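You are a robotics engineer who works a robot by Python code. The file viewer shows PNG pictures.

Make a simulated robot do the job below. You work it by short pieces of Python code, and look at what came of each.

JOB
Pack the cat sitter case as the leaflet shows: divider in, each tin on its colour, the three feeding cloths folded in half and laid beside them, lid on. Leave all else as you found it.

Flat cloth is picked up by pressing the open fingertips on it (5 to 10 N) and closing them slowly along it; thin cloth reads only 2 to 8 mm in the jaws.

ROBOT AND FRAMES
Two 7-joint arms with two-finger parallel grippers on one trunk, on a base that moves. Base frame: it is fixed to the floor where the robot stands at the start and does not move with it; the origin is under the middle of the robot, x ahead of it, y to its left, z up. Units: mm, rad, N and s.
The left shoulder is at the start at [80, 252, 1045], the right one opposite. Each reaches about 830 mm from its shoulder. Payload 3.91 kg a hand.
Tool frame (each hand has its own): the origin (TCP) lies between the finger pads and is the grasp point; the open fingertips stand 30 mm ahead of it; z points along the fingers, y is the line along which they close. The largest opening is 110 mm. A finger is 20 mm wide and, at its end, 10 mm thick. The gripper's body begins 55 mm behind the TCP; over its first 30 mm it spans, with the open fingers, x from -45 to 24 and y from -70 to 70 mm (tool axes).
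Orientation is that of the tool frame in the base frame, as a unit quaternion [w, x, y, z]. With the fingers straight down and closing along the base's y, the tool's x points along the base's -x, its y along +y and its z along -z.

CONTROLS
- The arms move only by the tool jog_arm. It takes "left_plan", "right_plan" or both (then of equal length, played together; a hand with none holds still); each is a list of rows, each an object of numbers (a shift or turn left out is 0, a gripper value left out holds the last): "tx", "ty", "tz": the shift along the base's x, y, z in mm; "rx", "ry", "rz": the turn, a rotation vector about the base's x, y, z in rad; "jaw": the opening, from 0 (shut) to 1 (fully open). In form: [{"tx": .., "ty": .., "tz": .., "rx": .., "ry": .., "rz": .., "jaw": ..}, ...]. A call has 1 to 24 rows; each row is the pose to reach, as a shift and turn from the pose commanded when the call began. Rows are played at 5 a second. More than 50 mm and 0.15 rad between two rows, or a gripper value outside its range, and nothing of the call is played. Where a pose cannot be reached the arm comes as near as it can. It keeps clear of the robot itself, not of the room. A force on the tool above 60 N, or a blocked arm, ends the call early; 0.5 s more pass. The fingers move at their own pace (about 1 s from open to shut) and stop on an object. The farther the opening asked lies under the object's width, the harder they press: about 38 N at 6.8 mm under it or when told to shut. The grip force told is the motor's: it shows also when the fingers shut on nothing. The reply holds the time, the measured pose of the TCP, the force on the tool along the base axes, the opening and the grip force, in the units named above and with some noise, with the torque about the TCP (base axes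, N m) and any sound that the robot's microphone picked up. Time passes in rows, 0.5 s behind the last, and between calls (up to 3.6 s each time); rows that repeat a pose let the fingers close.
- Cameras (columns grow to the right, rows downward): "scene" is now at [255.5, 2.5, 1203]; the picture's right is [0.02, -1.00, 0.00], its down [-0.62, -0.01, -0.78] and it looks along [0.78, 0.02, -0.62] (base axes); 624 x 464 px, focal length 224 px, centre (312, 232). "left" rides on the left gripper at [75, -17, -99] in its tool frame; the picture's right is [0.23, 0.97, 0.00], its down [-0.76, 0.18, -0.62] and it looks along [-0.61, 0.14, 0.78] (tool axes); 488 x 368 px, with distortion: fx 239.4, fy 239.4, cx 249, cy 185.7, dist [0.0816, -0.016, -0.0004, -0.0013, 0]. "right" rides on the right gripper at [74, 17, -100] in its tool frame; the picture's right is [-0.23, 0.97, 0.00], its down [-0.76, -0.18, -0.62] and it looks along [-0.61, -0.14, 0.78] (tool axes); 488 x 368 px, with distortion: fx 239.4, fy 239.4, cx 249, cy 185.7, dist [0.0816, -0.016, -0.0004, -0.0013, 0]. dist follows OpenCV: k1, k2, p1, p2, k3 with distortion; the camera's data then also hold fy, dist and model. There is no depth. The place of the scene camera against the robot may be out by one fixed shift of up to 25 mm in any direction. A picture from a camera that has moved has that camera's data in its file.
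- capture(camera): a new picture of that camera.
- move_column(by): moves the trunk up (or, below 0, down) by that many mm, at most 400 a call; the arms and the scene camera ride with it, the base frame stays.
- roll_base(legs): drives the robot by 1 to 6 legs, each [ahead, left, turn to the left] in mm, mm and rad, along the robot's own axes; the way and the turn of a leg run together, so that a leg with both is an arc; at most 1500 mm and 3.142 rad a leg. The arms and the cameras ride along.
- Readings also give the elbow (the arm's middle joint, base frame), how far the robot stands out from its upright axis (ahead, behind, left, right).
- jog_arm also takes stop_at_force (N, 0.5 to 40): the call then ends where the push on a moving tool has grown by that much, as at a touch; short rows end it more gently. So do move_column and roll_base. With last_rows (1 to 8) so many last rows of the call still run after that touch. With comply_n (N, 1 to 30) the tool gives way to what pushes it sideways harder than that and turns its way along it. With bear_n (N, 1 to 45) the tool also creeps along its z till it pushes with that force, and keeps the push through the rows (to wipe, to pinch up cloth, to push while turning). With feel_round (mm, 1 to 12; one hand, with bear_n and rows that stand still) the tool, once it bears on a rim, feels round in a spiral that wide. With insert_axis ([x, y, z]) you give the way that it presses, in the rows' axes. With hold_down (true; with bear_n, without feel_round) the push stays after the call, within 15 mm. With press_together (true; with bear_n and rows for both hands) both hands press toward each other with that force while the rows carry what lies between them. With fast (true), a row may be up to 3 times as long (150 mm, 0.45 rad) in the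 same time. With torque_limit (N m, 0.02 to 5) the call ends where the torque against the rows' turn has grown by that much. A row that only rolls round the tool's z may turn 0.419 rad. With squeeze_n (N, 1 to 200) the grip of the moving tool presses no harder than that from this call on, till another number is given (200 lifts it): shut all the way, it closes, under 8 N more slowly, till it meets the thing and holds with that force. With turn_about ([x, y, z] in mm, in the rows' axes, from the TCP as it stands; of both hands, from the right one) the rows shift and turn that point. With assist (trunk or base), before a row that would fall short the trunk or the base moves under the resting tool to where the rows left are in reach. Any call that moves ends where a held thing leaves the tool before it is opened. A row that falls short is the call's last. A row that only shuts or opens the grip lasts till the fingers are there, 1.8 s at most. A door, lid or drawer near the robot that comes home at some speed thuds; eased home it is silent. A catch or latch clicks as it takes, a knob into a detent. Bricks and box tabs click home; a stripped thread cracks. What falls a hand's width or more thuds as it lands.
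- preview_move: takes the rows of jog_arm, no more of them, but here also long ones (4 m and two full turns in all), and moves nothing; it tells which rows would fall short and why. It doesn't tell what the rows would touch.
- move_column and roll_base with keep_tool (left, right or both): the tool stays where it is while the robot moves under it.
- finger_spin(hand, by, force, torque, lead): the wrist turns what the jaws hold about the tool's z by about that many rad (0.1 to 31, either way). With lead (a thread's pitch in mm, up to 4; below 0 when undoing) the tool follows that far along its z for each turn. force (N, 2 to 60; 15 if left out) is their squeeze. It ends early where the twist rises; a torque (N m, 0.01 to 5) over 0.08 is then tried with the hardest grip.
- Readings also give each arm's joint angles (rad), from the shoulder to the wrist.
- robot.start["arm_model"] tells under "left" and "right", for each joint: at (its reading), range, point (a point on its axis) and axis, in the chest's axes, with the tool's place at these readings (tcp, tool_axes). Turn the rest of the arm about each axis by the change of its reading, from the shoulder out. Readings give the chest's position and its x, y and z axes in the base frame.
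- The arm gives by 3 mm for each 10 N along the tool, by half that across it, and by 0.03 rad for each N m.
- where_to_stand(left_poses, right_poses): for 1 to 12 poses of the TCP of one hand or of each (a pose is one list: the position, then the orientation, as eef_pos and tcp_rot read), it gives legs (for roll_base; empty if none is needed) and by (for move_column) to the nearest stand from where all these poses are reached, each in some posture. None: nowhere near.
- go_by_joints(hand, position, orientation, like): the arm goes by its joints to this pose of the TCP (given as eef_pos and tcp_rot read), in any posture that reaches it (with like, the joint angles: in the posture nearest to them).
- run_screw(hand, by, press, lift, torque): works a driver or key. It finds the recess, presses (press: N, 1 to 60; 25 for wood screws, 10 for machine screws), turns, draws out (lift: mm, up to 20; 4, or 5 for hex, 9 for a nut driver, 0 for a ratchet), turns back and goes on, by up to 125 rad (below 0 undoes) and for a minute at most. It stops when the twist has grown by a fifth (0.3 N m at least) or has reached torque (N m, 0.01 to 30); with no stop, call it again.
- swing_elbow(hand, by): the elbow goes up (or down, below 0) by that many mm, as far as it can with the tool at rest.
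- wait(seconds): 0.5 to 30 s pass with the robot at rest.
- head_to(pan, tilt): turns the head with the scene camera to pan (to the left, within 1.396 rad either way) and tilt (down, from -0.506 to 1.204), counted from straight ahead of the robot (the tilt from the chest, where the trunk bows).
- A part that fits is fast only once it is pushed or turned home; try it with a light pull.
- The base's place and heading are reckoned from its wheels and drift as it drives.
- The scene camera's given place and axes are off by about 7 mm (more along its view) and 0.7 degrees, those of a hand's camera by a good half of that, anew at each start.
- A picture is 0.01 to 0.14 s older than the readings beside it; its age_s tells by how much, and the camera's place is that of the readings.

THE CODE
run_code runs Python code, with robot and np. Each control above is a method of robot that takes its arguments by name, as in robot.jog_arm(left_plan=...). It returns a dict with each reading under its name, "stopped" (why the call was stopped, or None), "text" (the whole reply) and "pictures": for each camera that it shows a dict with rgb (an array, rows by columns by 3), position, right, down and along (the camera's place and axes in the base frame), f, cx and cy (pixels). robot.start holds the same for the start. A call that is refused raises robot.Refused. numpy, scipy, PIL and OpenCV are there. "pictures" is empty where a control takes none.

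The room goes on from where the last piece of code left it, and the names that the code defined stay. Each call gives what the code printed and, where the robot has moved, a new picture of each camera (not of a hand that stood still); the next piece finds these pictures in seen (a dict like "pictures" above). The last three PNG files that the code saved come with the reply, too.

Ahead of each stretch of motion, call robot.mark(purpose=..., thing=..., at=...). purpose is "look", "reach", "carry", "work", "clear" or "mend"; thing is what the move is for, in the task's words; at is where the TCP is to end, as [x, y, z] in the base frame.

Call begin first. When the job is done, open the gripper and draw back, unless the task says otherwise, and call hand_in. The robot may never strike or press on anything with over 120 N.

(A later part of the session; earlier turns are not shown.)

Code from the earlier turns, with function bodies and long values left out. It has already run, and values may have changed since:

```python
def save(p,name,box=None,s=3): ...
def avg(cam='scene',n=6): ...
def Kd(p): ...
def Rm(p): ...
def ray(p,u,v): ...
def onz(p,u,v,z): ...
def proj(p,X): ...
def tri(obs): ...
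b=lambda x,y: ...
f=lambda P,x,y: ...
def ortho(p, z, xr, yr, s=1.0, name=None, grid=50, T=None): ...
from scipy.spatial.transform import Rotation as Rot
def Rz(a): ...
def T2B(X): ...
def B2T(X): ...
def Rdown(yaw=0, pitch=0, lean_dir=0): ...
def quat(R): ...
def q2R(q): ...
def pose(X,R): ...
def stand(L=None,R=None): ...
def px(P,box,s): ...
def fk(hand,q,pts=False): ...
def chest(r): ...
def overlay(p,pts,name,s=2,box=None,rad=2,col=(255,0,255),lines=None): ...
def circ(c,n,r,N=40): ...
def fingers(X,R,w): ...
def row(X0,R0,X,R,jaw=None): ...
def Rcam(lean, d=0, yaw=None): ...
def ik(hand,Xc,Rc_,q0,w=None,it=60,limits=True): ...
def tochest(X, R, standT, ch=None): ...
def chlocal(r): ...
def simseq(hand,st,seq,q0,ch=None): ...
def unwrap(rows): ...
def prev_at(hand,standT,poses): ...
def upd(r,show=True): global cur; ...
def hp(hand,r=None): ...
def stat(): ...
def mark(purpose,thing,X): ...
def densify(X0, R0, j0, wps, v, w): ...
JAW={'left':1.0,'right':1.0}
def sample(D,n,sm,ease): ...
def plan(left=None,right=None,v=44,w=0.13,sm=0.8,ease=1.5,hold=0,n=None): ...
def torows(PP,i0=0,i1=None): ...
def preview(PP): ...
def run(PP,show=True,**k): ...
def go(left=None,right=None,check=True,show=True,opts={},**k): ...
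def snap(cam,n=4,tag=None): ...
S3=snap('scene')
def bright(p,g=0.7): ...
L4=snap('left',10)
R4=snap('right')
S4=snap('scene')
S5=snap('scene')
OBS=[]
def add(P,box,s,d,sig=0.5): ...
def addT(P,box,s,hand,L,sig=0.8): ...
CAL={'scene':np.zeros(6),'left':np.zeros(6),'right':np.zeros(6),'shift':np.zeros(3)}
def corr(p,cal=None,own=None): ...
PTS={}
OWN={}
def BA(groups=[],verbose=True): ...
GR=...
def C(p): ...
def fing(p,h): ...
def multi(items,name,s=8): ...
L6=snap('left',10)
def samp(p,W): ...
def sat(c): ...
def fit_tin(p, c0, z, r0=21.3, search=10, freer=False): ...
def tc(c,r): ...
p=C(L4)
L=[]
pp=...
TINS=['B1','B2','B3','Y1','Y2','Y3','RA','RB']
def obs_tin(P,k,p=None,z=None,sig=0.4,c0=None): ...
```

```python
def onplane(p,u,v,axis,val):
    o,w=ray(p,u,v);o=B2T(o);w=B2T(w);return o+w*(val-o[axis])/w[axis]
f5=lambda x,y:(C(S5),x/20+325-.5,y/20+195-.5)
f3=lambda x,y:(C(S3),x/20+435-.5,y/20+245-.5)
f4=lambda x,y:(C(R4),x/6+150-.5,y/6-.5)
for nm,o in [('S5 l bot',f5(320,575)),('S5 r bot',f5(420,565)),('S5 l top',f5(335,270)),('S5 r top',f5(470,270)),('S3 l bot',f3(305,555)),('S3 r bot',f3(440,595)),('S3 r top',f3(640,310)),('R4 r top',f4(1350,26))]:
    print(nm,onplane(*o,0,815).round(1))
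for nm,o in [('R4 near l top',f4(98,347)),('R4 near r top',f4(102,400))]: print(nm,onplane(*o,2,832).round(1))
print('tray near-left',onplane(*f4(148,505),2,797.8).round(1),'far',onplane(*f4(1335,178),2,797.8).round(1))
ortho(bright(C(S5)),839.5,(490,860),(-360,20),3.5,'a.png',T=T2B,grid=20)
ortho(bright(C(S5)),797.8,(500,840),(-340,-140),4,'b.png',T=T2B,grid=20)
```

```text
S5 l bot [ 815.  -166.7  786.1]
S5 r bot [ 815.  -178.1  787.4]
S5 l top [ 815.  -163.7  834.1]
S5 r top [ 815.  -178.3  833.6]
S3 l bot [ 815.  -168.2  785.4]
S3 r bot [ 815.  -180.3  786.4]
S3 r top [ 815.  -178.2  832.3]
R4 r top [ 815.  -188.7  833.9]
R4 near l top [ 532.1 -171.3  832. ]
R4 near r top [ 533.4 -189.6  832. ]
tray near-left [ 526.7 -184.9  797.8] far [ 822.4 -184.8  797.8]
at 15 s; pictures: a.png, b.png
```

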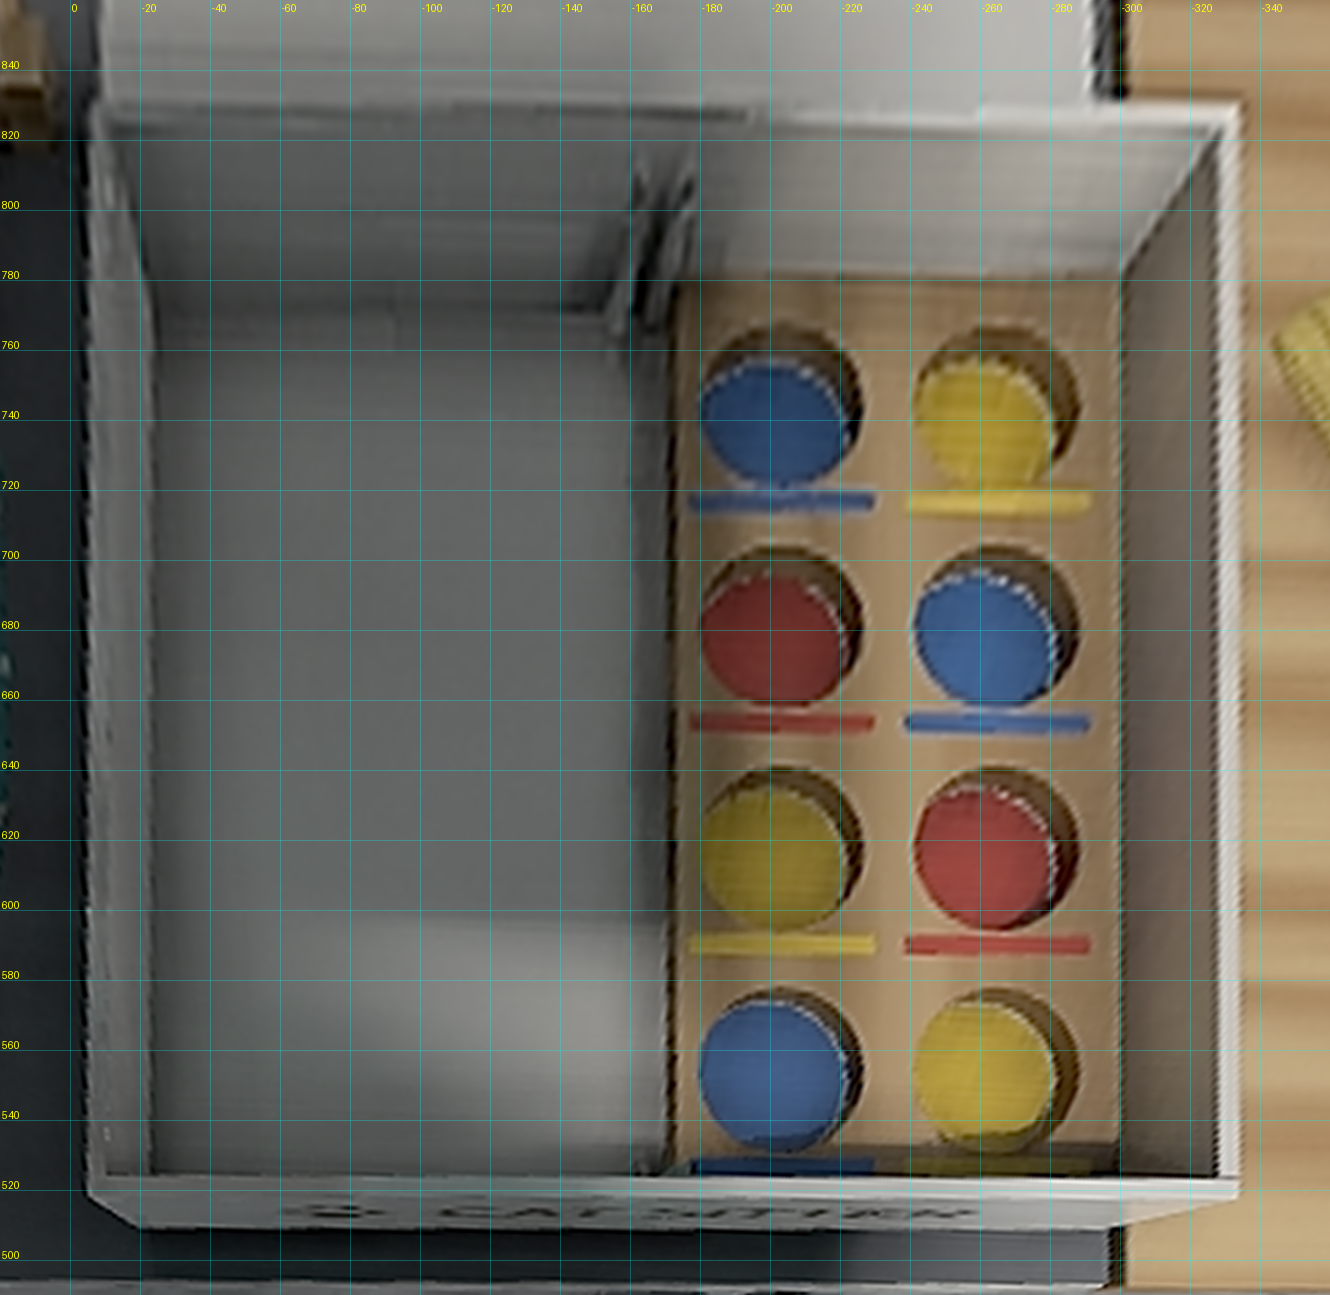

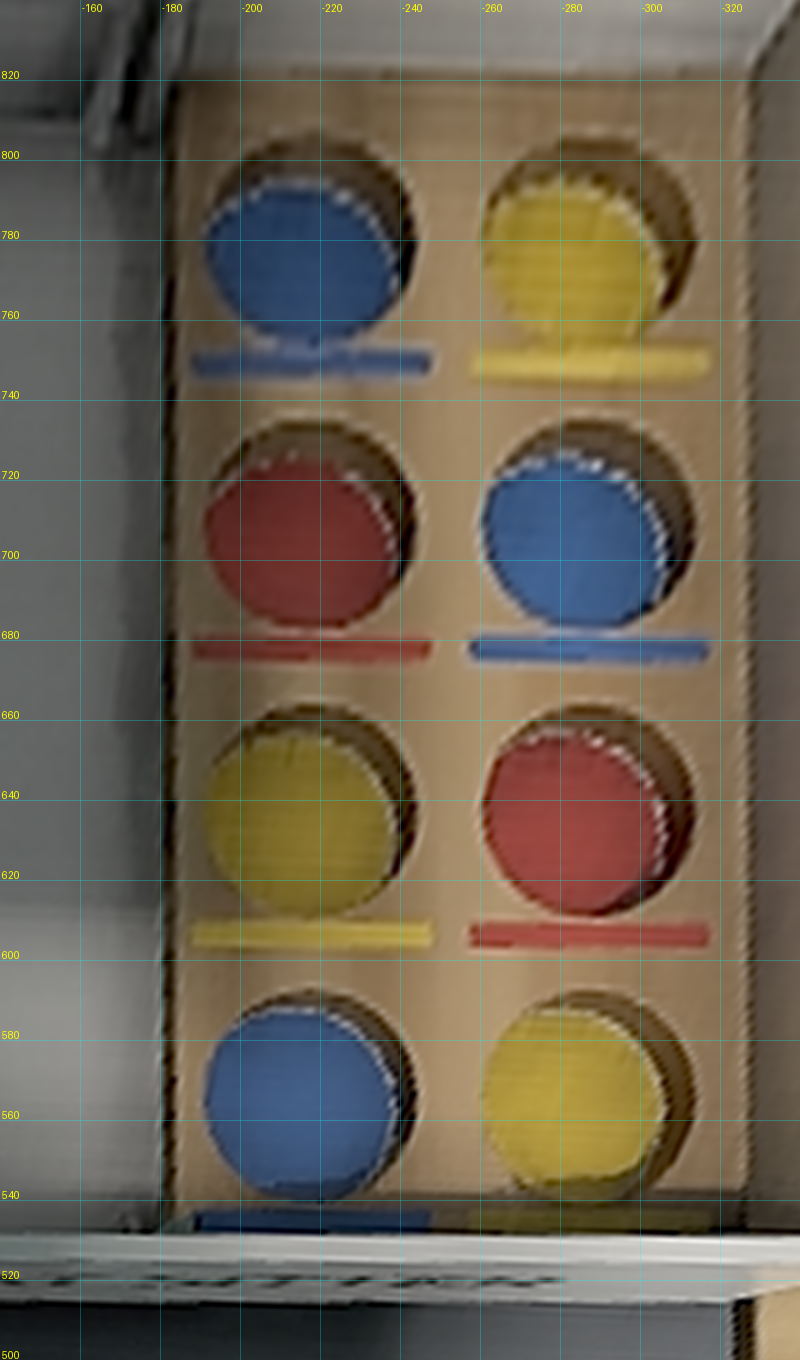

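```python
mark('carry','divider',[665,-173.3,899])
r=go(left=[([935,312.5,905],Rcam(0.35),0,30),([900,250,920],None),([680,-140,920],None),([665,-173.3,899],None,0,25)])
L8=snap('left',10);S8=snap('scene');R8=snap('right')
overlay(bright(corr(L8)),T2B(list(PTS.values()))-[0,0,4.4],'a.png',s=3,box=(0,0,488,270),lines=fing(L8,'left'))
save(bright(R8),'b.png',(130,0,460,180),4.5)
save(bright(S8),'c.png',(200,140,520,400),4.5)
```

```text
t 18.7 stopped: None
left [ 665.  -173.5  898.5] z [ 0.342 -0.002 -0.94 ] y [ 0.001 -1.     0.003] F [-0.1 -0.1 -0.4] M [ 0.03 -0.01  0.01] w 5.0 ff 38.0
   q [ 2.21  0.22 -1.54  1.93  1.32 -1.73 -1.18] elb [ 696.  120. 1067.]
right [ 650.  -449.9  960.4] z [ 0.004  0.89  -0.455] y [ 1.    -0.005 -0.   ] F [-0.3  0.1  0.4] M [-0.05 -0.02 -0.03] w 110.2 ff 0.0
   q [ 2.09  1.04 -1.48  1.46 -0.51  1.46 -1.48] elb [ 341. -632. 1037.]
left joints allow a turn about the tool's z of: [1.745, -4.189]
at 19 s; pictures: scene, left, a.png, b.png, c.png
```

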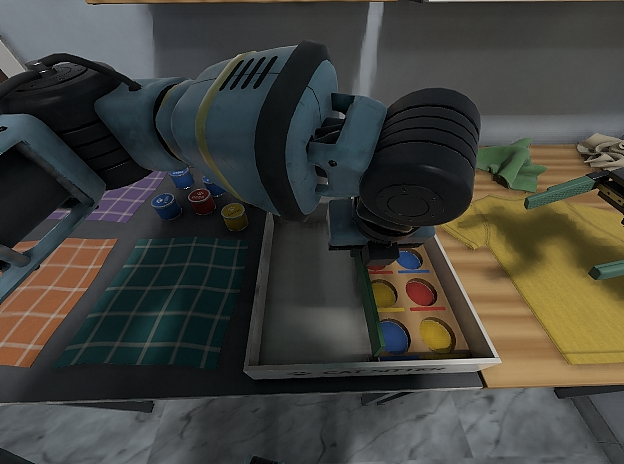

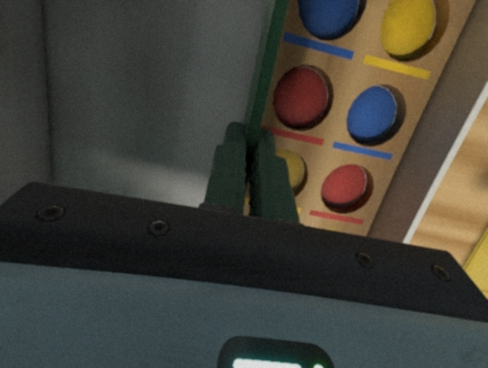

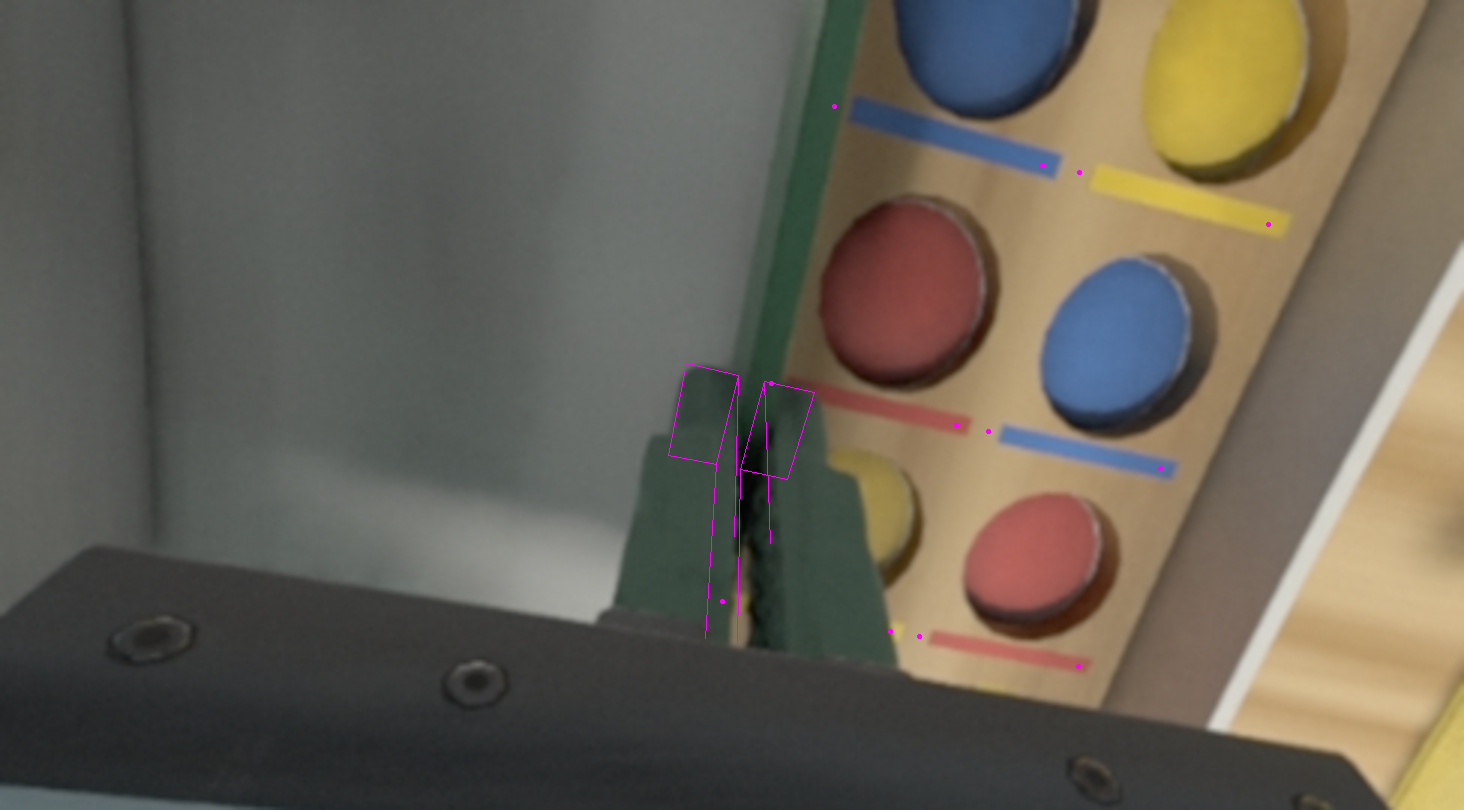

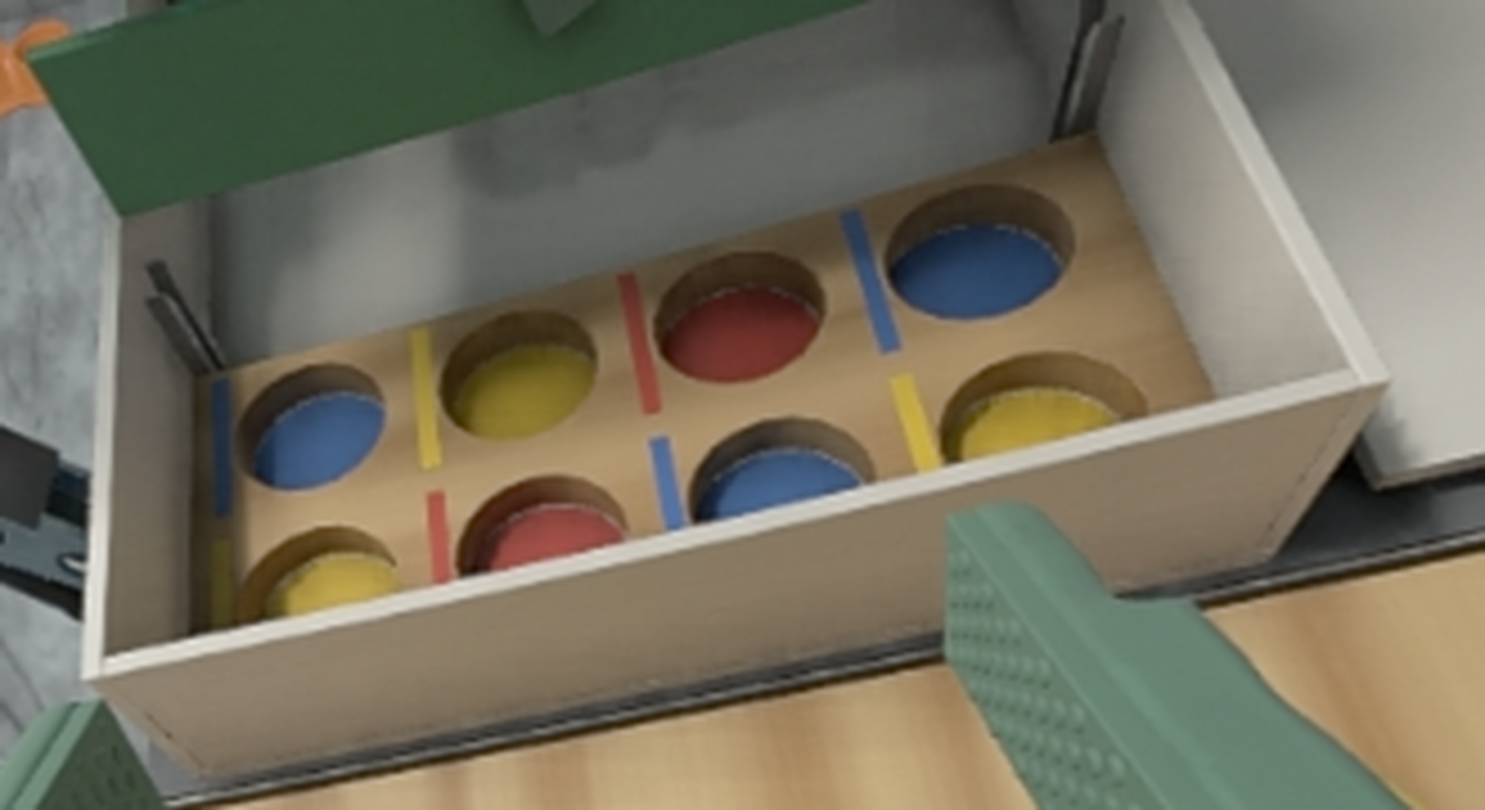

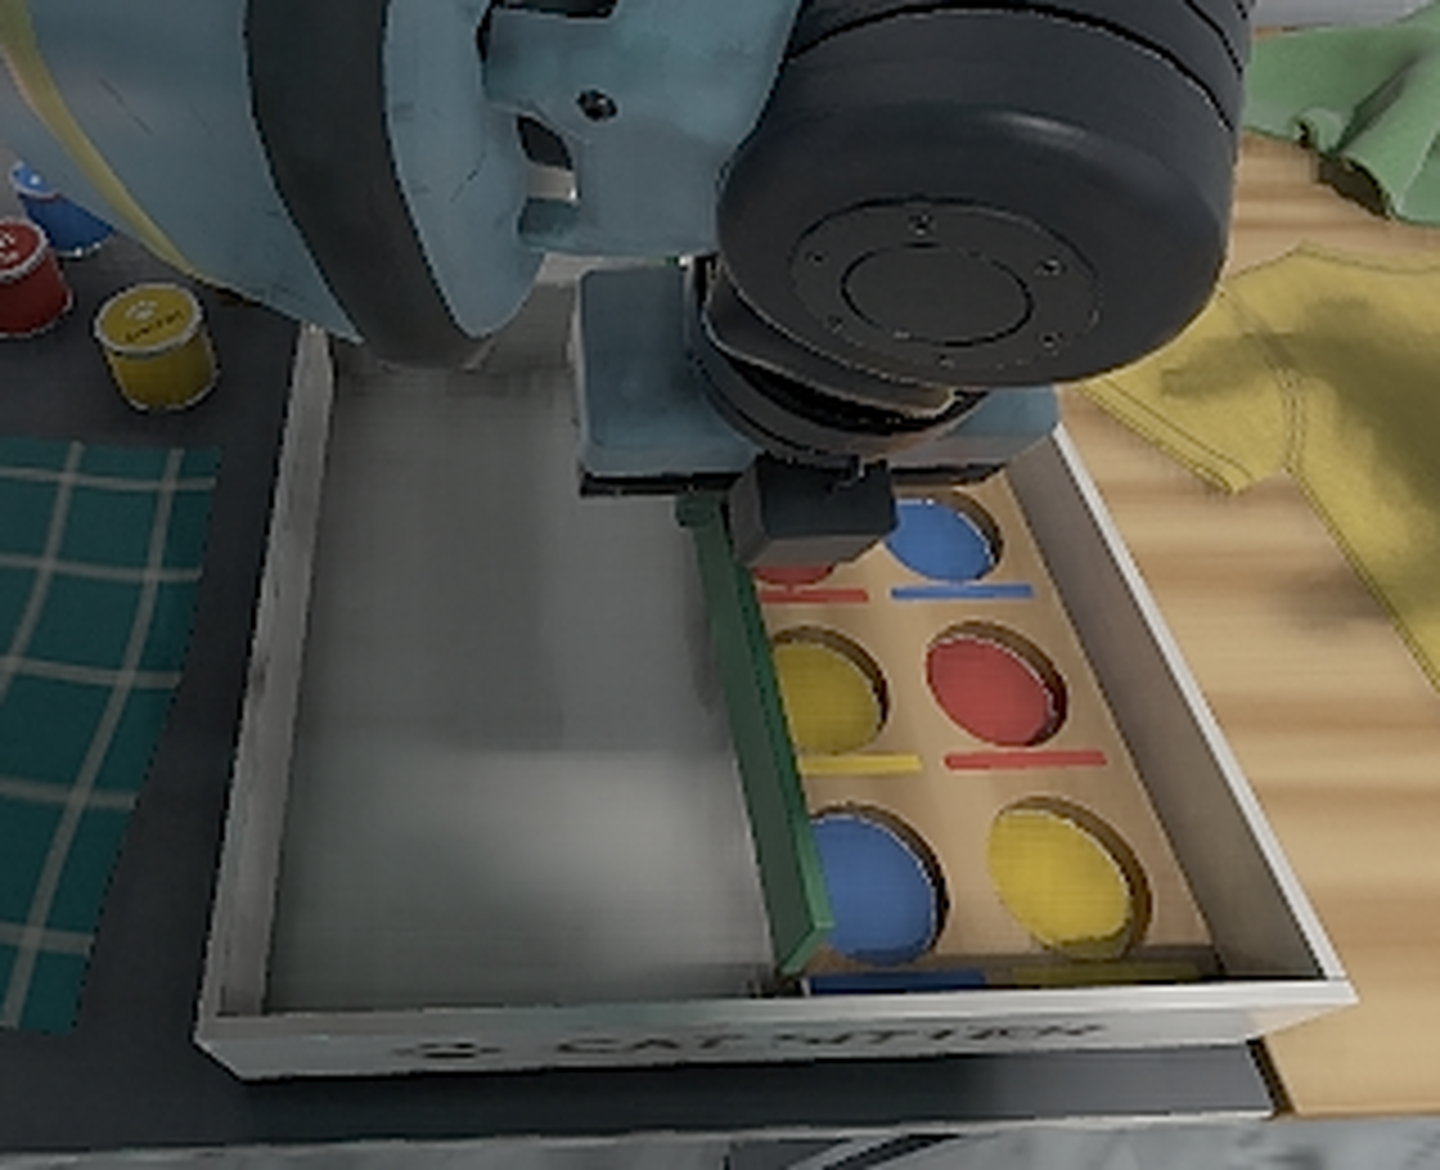

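```python
add(L8,(0,0),3,dict(s3Ll=(853,108),s3Lr=(1058,167),s3Rl=(1094,177),s3Rr=(1289,226),s2Lr=(969,426),s2Rl=(1001,434),s2Rr=(1175,470),s1Lr=(903,631),s1Rl=(930,638),s1Rr=(1090,666)),0.4)
add(R8,(130,0),4.5,dict(s1Ll=(420,330),s1Lr=(432,468),s1Rl=(436,492),s2Ll=(627,275),s2Lr=(652,413),s2Rl=(659,438),s3Ll=(851,212),s3Lr=(891,351),s3Rl=(902,376),cnr=(83,680),cfr=(1390,381),trfl=(1093,132),hnb=(123,216),hnt=(31,60)))
add(S8,(200,140),4.5,dict(s2Lr=(868,596),s2Rl=(892,595),s2Rr=(1033,592),s1Lr=(920,763),s1Rl=(946,762),s1Rr=(1105,758),cnr=(1358,1000),hnb=(803,971),hnt=(832,928)))
PTS['hnb']=np.array([528,-176,848.]);PTS['hnt']=np.array([528,-176,891.])
BA(GR,False);BA(GR)
for k in ['hnb','hnt','dnt','dft','dnb','cnr','cfr','s1Ll','s3Ll','trfl']: print(k,PTS[k].round(1))
p=C(L8);o=OWN[id(L8)];X,R=hp('left')
for x,y in [(828,0),(866,0),(757,340),(788,345)]: print(onplane(p,x/3-.5,y/3-.5,2,PTS['hnt'][2]).round(1))
print(onplane(C(S5),*f5(320,575)[1:],0,815),onplane(C(S5),*f5(420,565)[1:],0,815))
```

```text
scene 9.6 rms 0.22 max 0.70 dnt [-0.1 -0.1  0.4] [-0.0003 -0.0002  0.0002]
right 5.0 rms 0.27 max 0.54 s3Rl [ 0.6  0.2 -4. ] [-0.001   0.0036  0.0031]
right 8.3 rms 0.21 max 0.51 s1Lr [-1.1 -1.  -7.9] [-0.0041  0.0014  0.0006]
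left 5.0 rms 0.32 max 0.82 t40 [0.9 0.3 2.2] [-0.0022  0.0032 -0.0005]
left 8.3 rms 0.25 max 0.83 t40 [-0.3 -1.2  3.6] [-0.0035 -0.0016  0.0004]
scene 8.3 rms 0.48 max 1.21 t34 [ 0.1 -0.1 -0.3] [-0.0006  0.0004 -0.0001]
scene 5.0 rms 0.30 max 0.47 s2Rr [-0.1  0.3 -0.3] [ 0.0007  0.0005 -0.    ]
left 12.9 rms 0.07 max 0.10 B2 [ 1.3 -0.3  4.5] [-0.0024  0.0003  0.0007]
left 18.7 rms 0.16 max 0.32 s3Rl [-0.   3.3  4.4] [0.0004 0.0011 0.0018]
right 18.7 rms 0.19 max 0.36 s1Lr [-1.2 -0.9 -7.8] [-0.0045  0.0033  0.0001]
scene 18.7 rms 0.19 max 0.45 cnr [ 0.2 -0.   0.2] [-0.0002 -0.0005 -0.0001]
tool pts [[0.6, -0.7], [0.1, 0.6], [-1.2, -0.9], [0.5, 0.5], [0.5, -0.0], [1.1, 2.3], [0.1, -1.2], [-1.3, 1.2], [0.6, -1.0], [-0.1, -1.4], [-1.5, 0.5]]
scene [-1.6484 -1.3022  8.1272 -0.0016 -0.0015 -0.0036]
left [ 1.1301  4.4644  5.6672  0.0092 -0.0026  0.007 ]
right [ 3.322  -2.456   4.7637  0.0073  0.0036  0.001 ]
shift [ -0.409    2.0347 -13.5803]
hnb [ 529.4 -175.5  850.5]
hnt [ 529.7 -173.2  893.7]
dnt [798.6 312.7 821.5]
dft [1088.4  311.1  821.5]
dnb [799.8 313.7 778.7]
cnr [ 518.4 -333.8  840.5]
cfr [ 829.9 -333.8  840.5]
s1Ll [ 607.2 -189.3  798.3]
s3Ll [ 750.5 -189.3  798.3]
trfl [ 822.8 -185.7  798.3]
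[ 737.8 -167.7  893.7]
[ 739.1 -173.   893.7]
[ 692.  -168.1  893.7]
[ 692.4 -173.3  893.7]
[ 815.         -167.2954699   787.14876738] [ 815.         -178.70741956  788.44222189]
at 19 s; pictures: none, as the robot has not moved
```

```python
mark('carry','divider',[665,-176,833])
r=go(left=[([665,-176,888],Rcam(0.35),0),([665,-176,829],None)],v=5,sm=0.3,ease=1,opts=dict(stop_at_force=6))
R9=snap('right');S9=snap('scene')
save(bright(R9),'b.png',(130,0,460,180),4.5)
save(bright(S9),'c.png',(200,140,520,400),4.5)
```

```text
t 21.2 stopped: stopped in row 10 (left hand): the force on the tool changed by as much as was asked; the commanded pose now lies on the row's line, as far along as the tool got
left [ 664.2 -176.2  860. ] z [ 0.349  0.006 -0.937] y [-0.001 -1.    -0.007] F [-0.4  0.3  1.5] M [ 0.01 -0.    0.01] w 5.0 ff 38.1
   q [ 2.15  0.21 -1.6   1.92  1.24 -1.7  -1.17] elb [ 697.  115. 1046.]
right [ 649.9 -450.   960.5] z [ 0.004  0.89  -0.455] y [ 1.    -0.005 -0.   ] F [-0.2 -0.2  0.1] M [ 0.01 -0.   -0.02] w 110.2 ff 0.1
   q [ 2.09  1.04 -1.48  1.46 -0.51  1.46 -1.48] elb [ 341. -632. 1037.]
left joints allow a turn about the tool's z of: [1.92, -4.189]
stopped in row 10 (left hand): the force on the tool changed by as much as was asked; the commanded pose now lies on the row's line, as far along as the tool got
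at 21 s; pictures: scene, left, b.png, c.png
```

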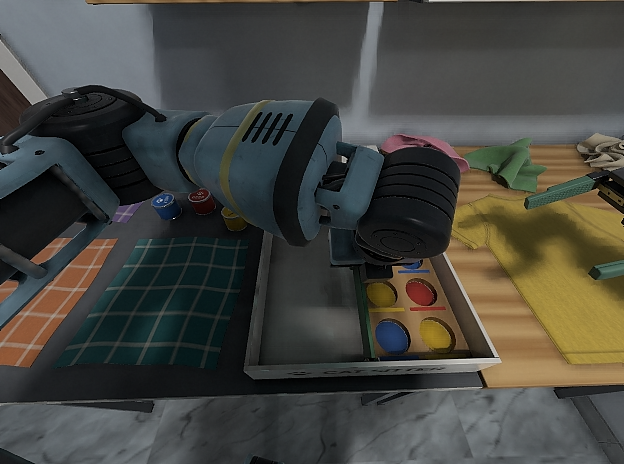

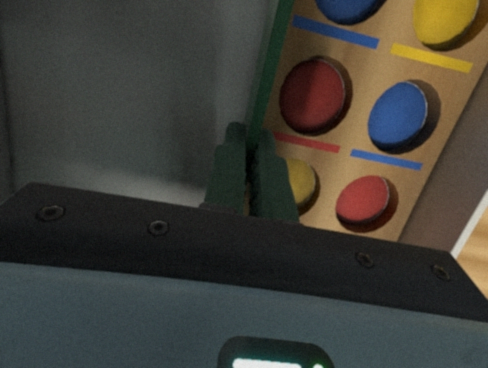

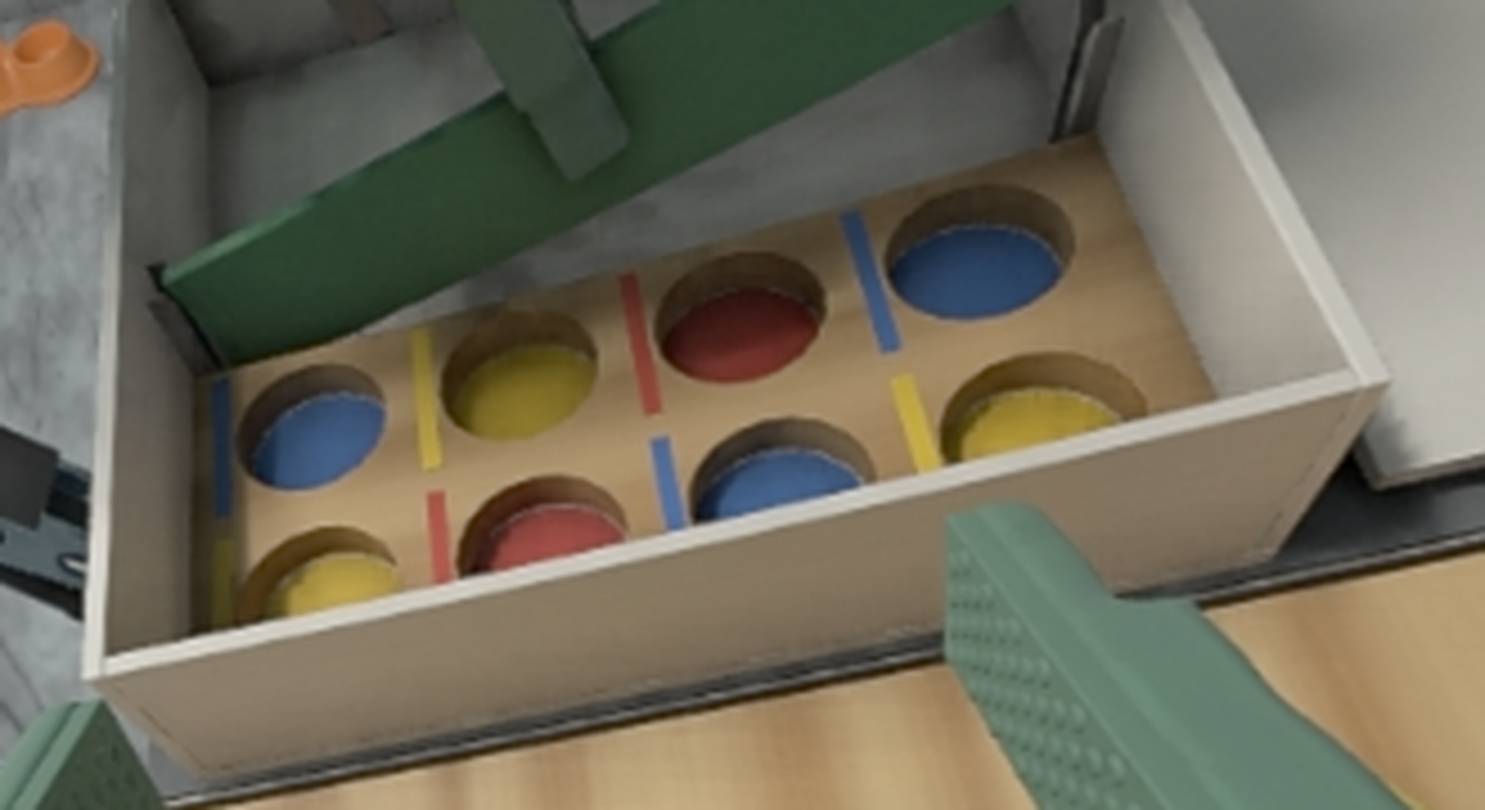

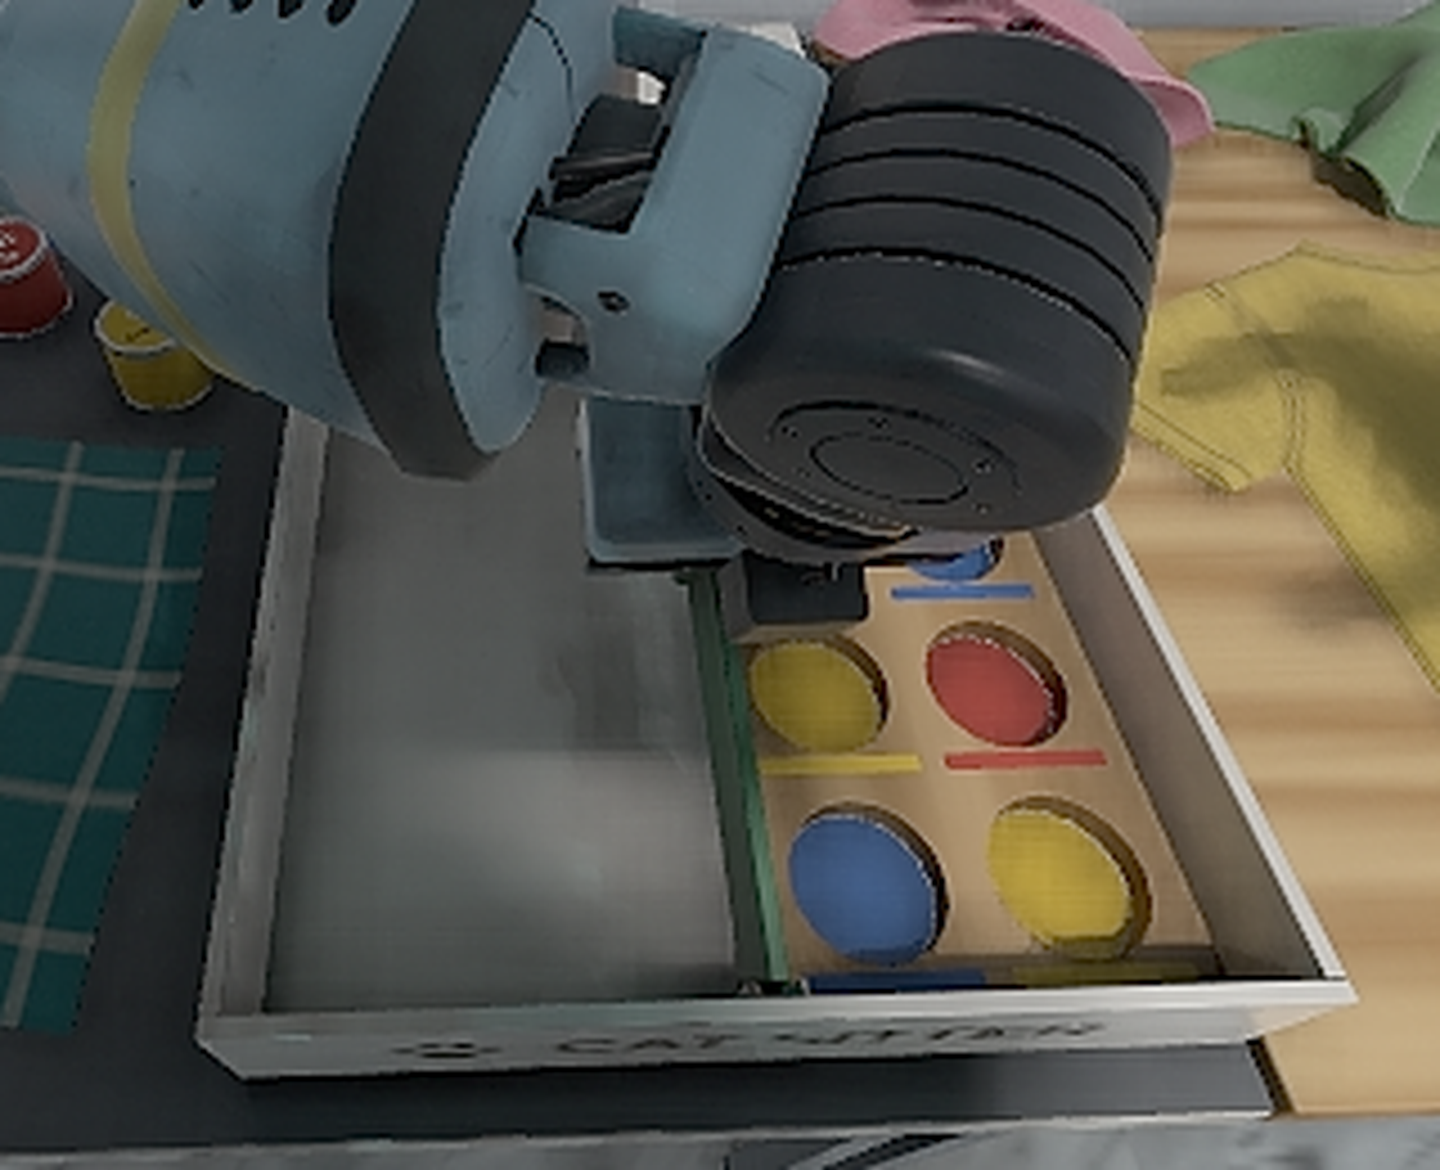

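```python
pr=corr(R9,CAL,OWN[id(R8)])
g=lambda x,y:(pr,x/4.5+130-.5,y/4.5-.5)
for nm,xy in [('bot',(365,326)),('bot',(700,160)),('bot',(1012,3)),('top',(165,283)),('top',(503,97)),('top',(660,6)),('end',(228,360))]: print(nm,onplane(*g(*xy),1,-176).round(1))
L9=snap('left',10)
save(bright(L9),'a.png',(150,0,488,270),4)
A=onplane(*g(365,326),1,-176);B_=onplane(*g(1012,3),1,-176);d=(B_-A)/np.linalg.norm(B_-A)
print('tilt',np.arctan2(d[2],d[0]),'z at 815',A[2]+(815-A[0])*d[2]/d[0],'z at 824',A[2]+(824-A[0])*d[2]/d[0])
```

```text
bot [ 586.6 -176.   794.5]
bot [ 706.  -176.   819.6]
bot [ 794.3 -176.   837.1]
top [ 530.2 -176.   827.6]
top [ 651.2 -176.   854.2]
top [ 698.  -176.   864.7]
end [ 535.4 -176.   794.7]
tilt 0.20244444401169687 z at 815 841.346612640769 z at 824 843.1939183667107
at 21 s; pictures: a.png
```

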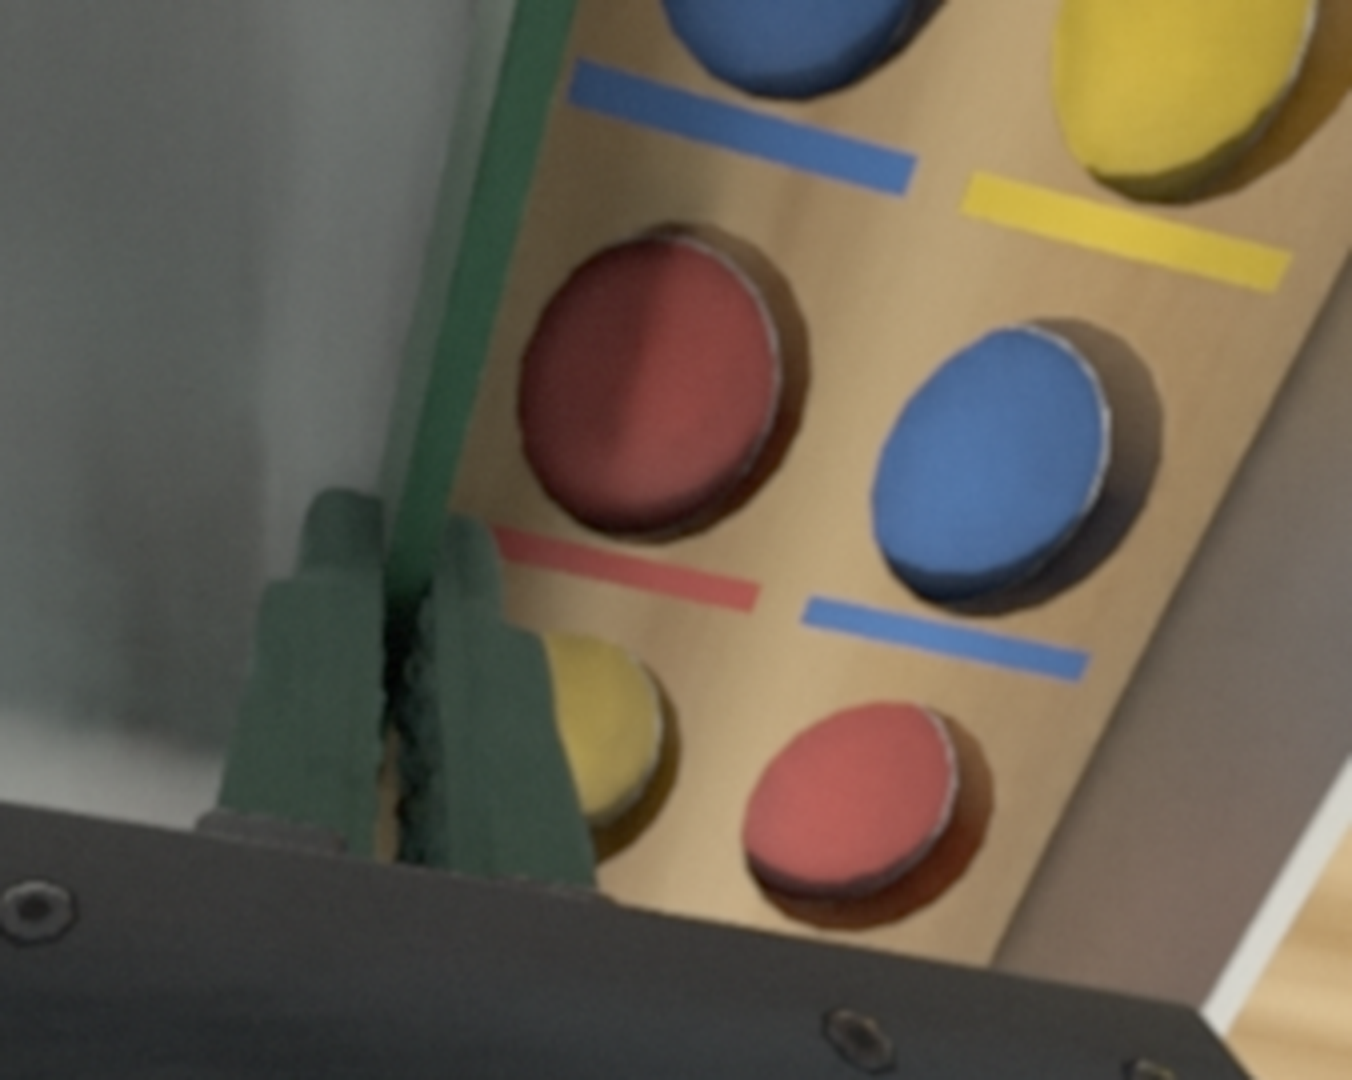

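```python
X,R=hp('left');off=np.array([0,3.3,4.4])
N=np.array([530.2,0,827.6]);N2=np.array([524.8,0,881.0])
Dr=Rot.from_euler('y',0.19).as_matrix()   # far end down
Xw=X+off;rel=Xw-N;rel[1]=0
X2=N2+Dr@rel-off;X2[1]=-176
print(X2)
mark('mend','divider',X2)
r=go(left=[(X2,Rcam(0.355-0.19),0)],v=8,w=0.04,ease=1,opts=dict(stop_at_force=6))
R10=snap('right');S10=snap('scene')
save(bright(R10),'b.png',(130,0,460,180),4.5)
save(bright(S10),'c.png',(200,140,520,400),4.5)
```

```text
[ 663.30225726 -176.          887.43764852]
t 22.9 stopped: None
left [ 664.2 -176.   888.2] z [ 0.161 -0.    -0.987] y [ 0.002 -1.     0.001] F [0.2 0.1 1.4] M [ 0.01 -0.22  0.02] w 5.0 ff 38.1
   q [ 2.15  0.24 -1.48  1.84  1.44 -1.7  -1.28] elb [ 698.  126. 1048.]
right [ 649.8 -449.9  960.5] z [ 0.004  0.89  -0.455] y [ 1.    -0.005 -0.   ] F [-0.2 -0.3  0.8] M [-0.06 -0.   -0.03] w 110.2 ff 0.0
   q [ 2.09  1.04 -1.48  1.46 -0.51  1.46 -1.48] elb [ 340. -631. 1037.]
left joints allow a turn about the tool's z of: [1.745, -4.363]
at 23 s; pictures: scene, left, b.png, c.png
```

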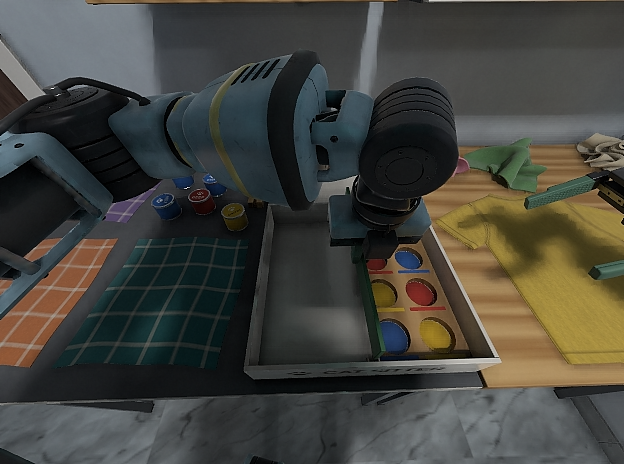

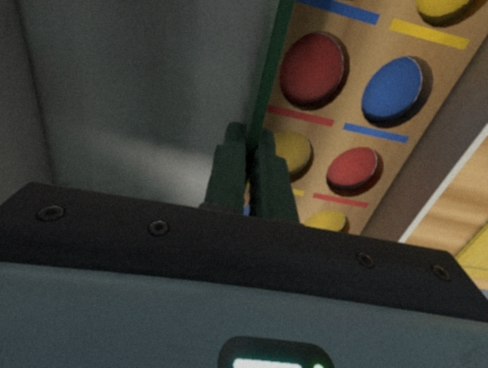

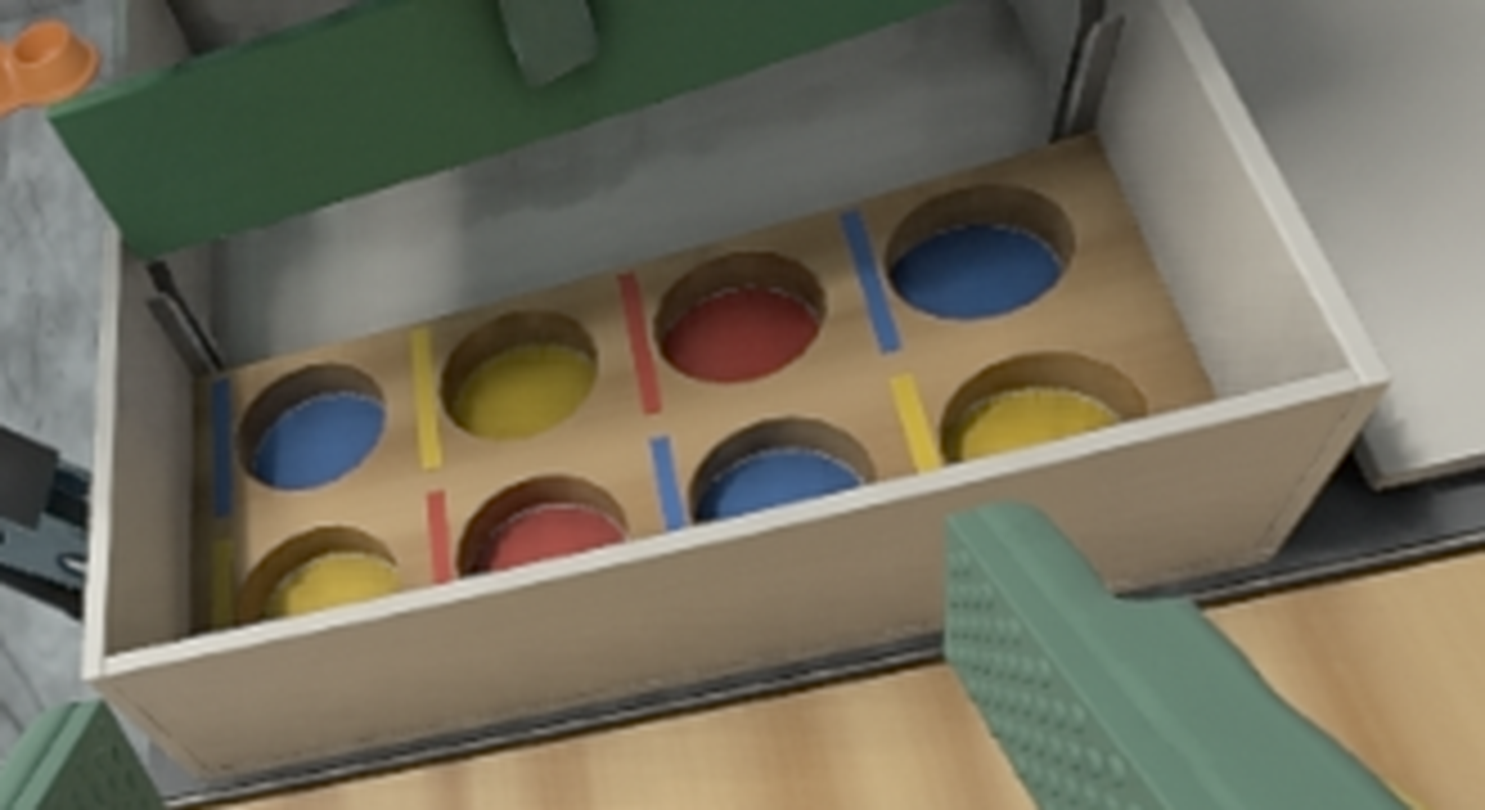

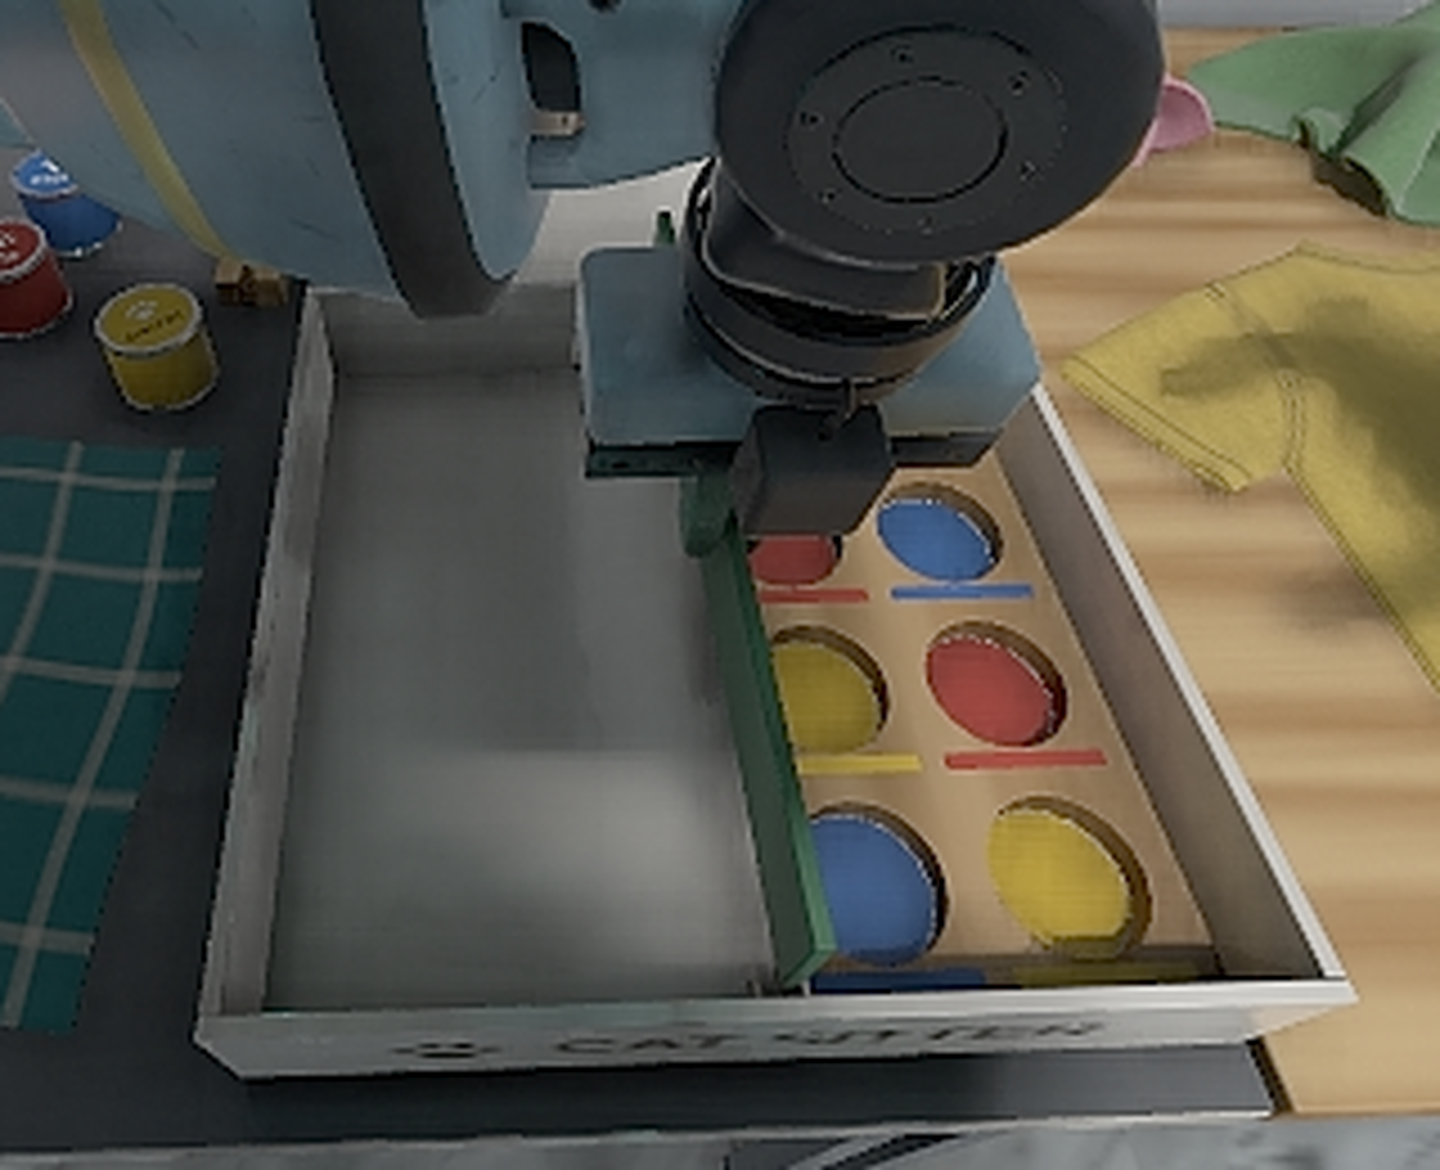

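```python
pr=corr(R10,CAL,OWN[id(R8)]);ps=corr(S10,CAL,OWN[id(S8)])
g=lambda x,y:(pr,x/4.5+130-.5,y/4.5-.5);h_=lambda x,y:(ps,x/4.5+200-.5,y/4.5+140-.5)
nb=B2T(tri([g(142,262),h_(803,982)])[0]);nt=B2T(tri([g(51,122),h_(836,949)])[0]);print(nb,nt)
print([onplane(*g(*xy),1,-176.5).round(1) for xy in [(142,262),(51,122),(550,135),(955,3)]])
for z in (883,885,887): print(z,onplane(*h_(665,211),2,z).round(1))
print('wall inner near',onplane(*h_(790,996),2,840.5).round(1),'R',onplane(*g(121,250),2,840.5).round(1),'far inner',onplane(*g(1175,45),2,840.5).round(1),onplane(*g(1205,40),2,840.5).round(1))
save(bright(S10),'c.png',(335,175,365,205),20)
```

```text
[ 528.47600946 -178.48181259  837.9       ] [ 527.0899382  -177.14809355  881.        ]
[array([ 527.4, -176.5,  836.5]), array([ 526.5, -176.5,  880.6]), array([ 662.3, -176.5,  840.6]), array([ 778.2, -176.5,  842.4])]
883 [ 828.2 -173.4  883. ]
885 [ 825.6 -172.8  885. ]
887 [ 823.  -172.2  887. ]
wall inner near [ 524.7 -173.2  840.5] R [ 522.6 -174.6  840.5] far inner [ 823.4 -215.1  840.5] [ 829.9 -216.6  840.5]
at 23 s; pictures: c.png
```

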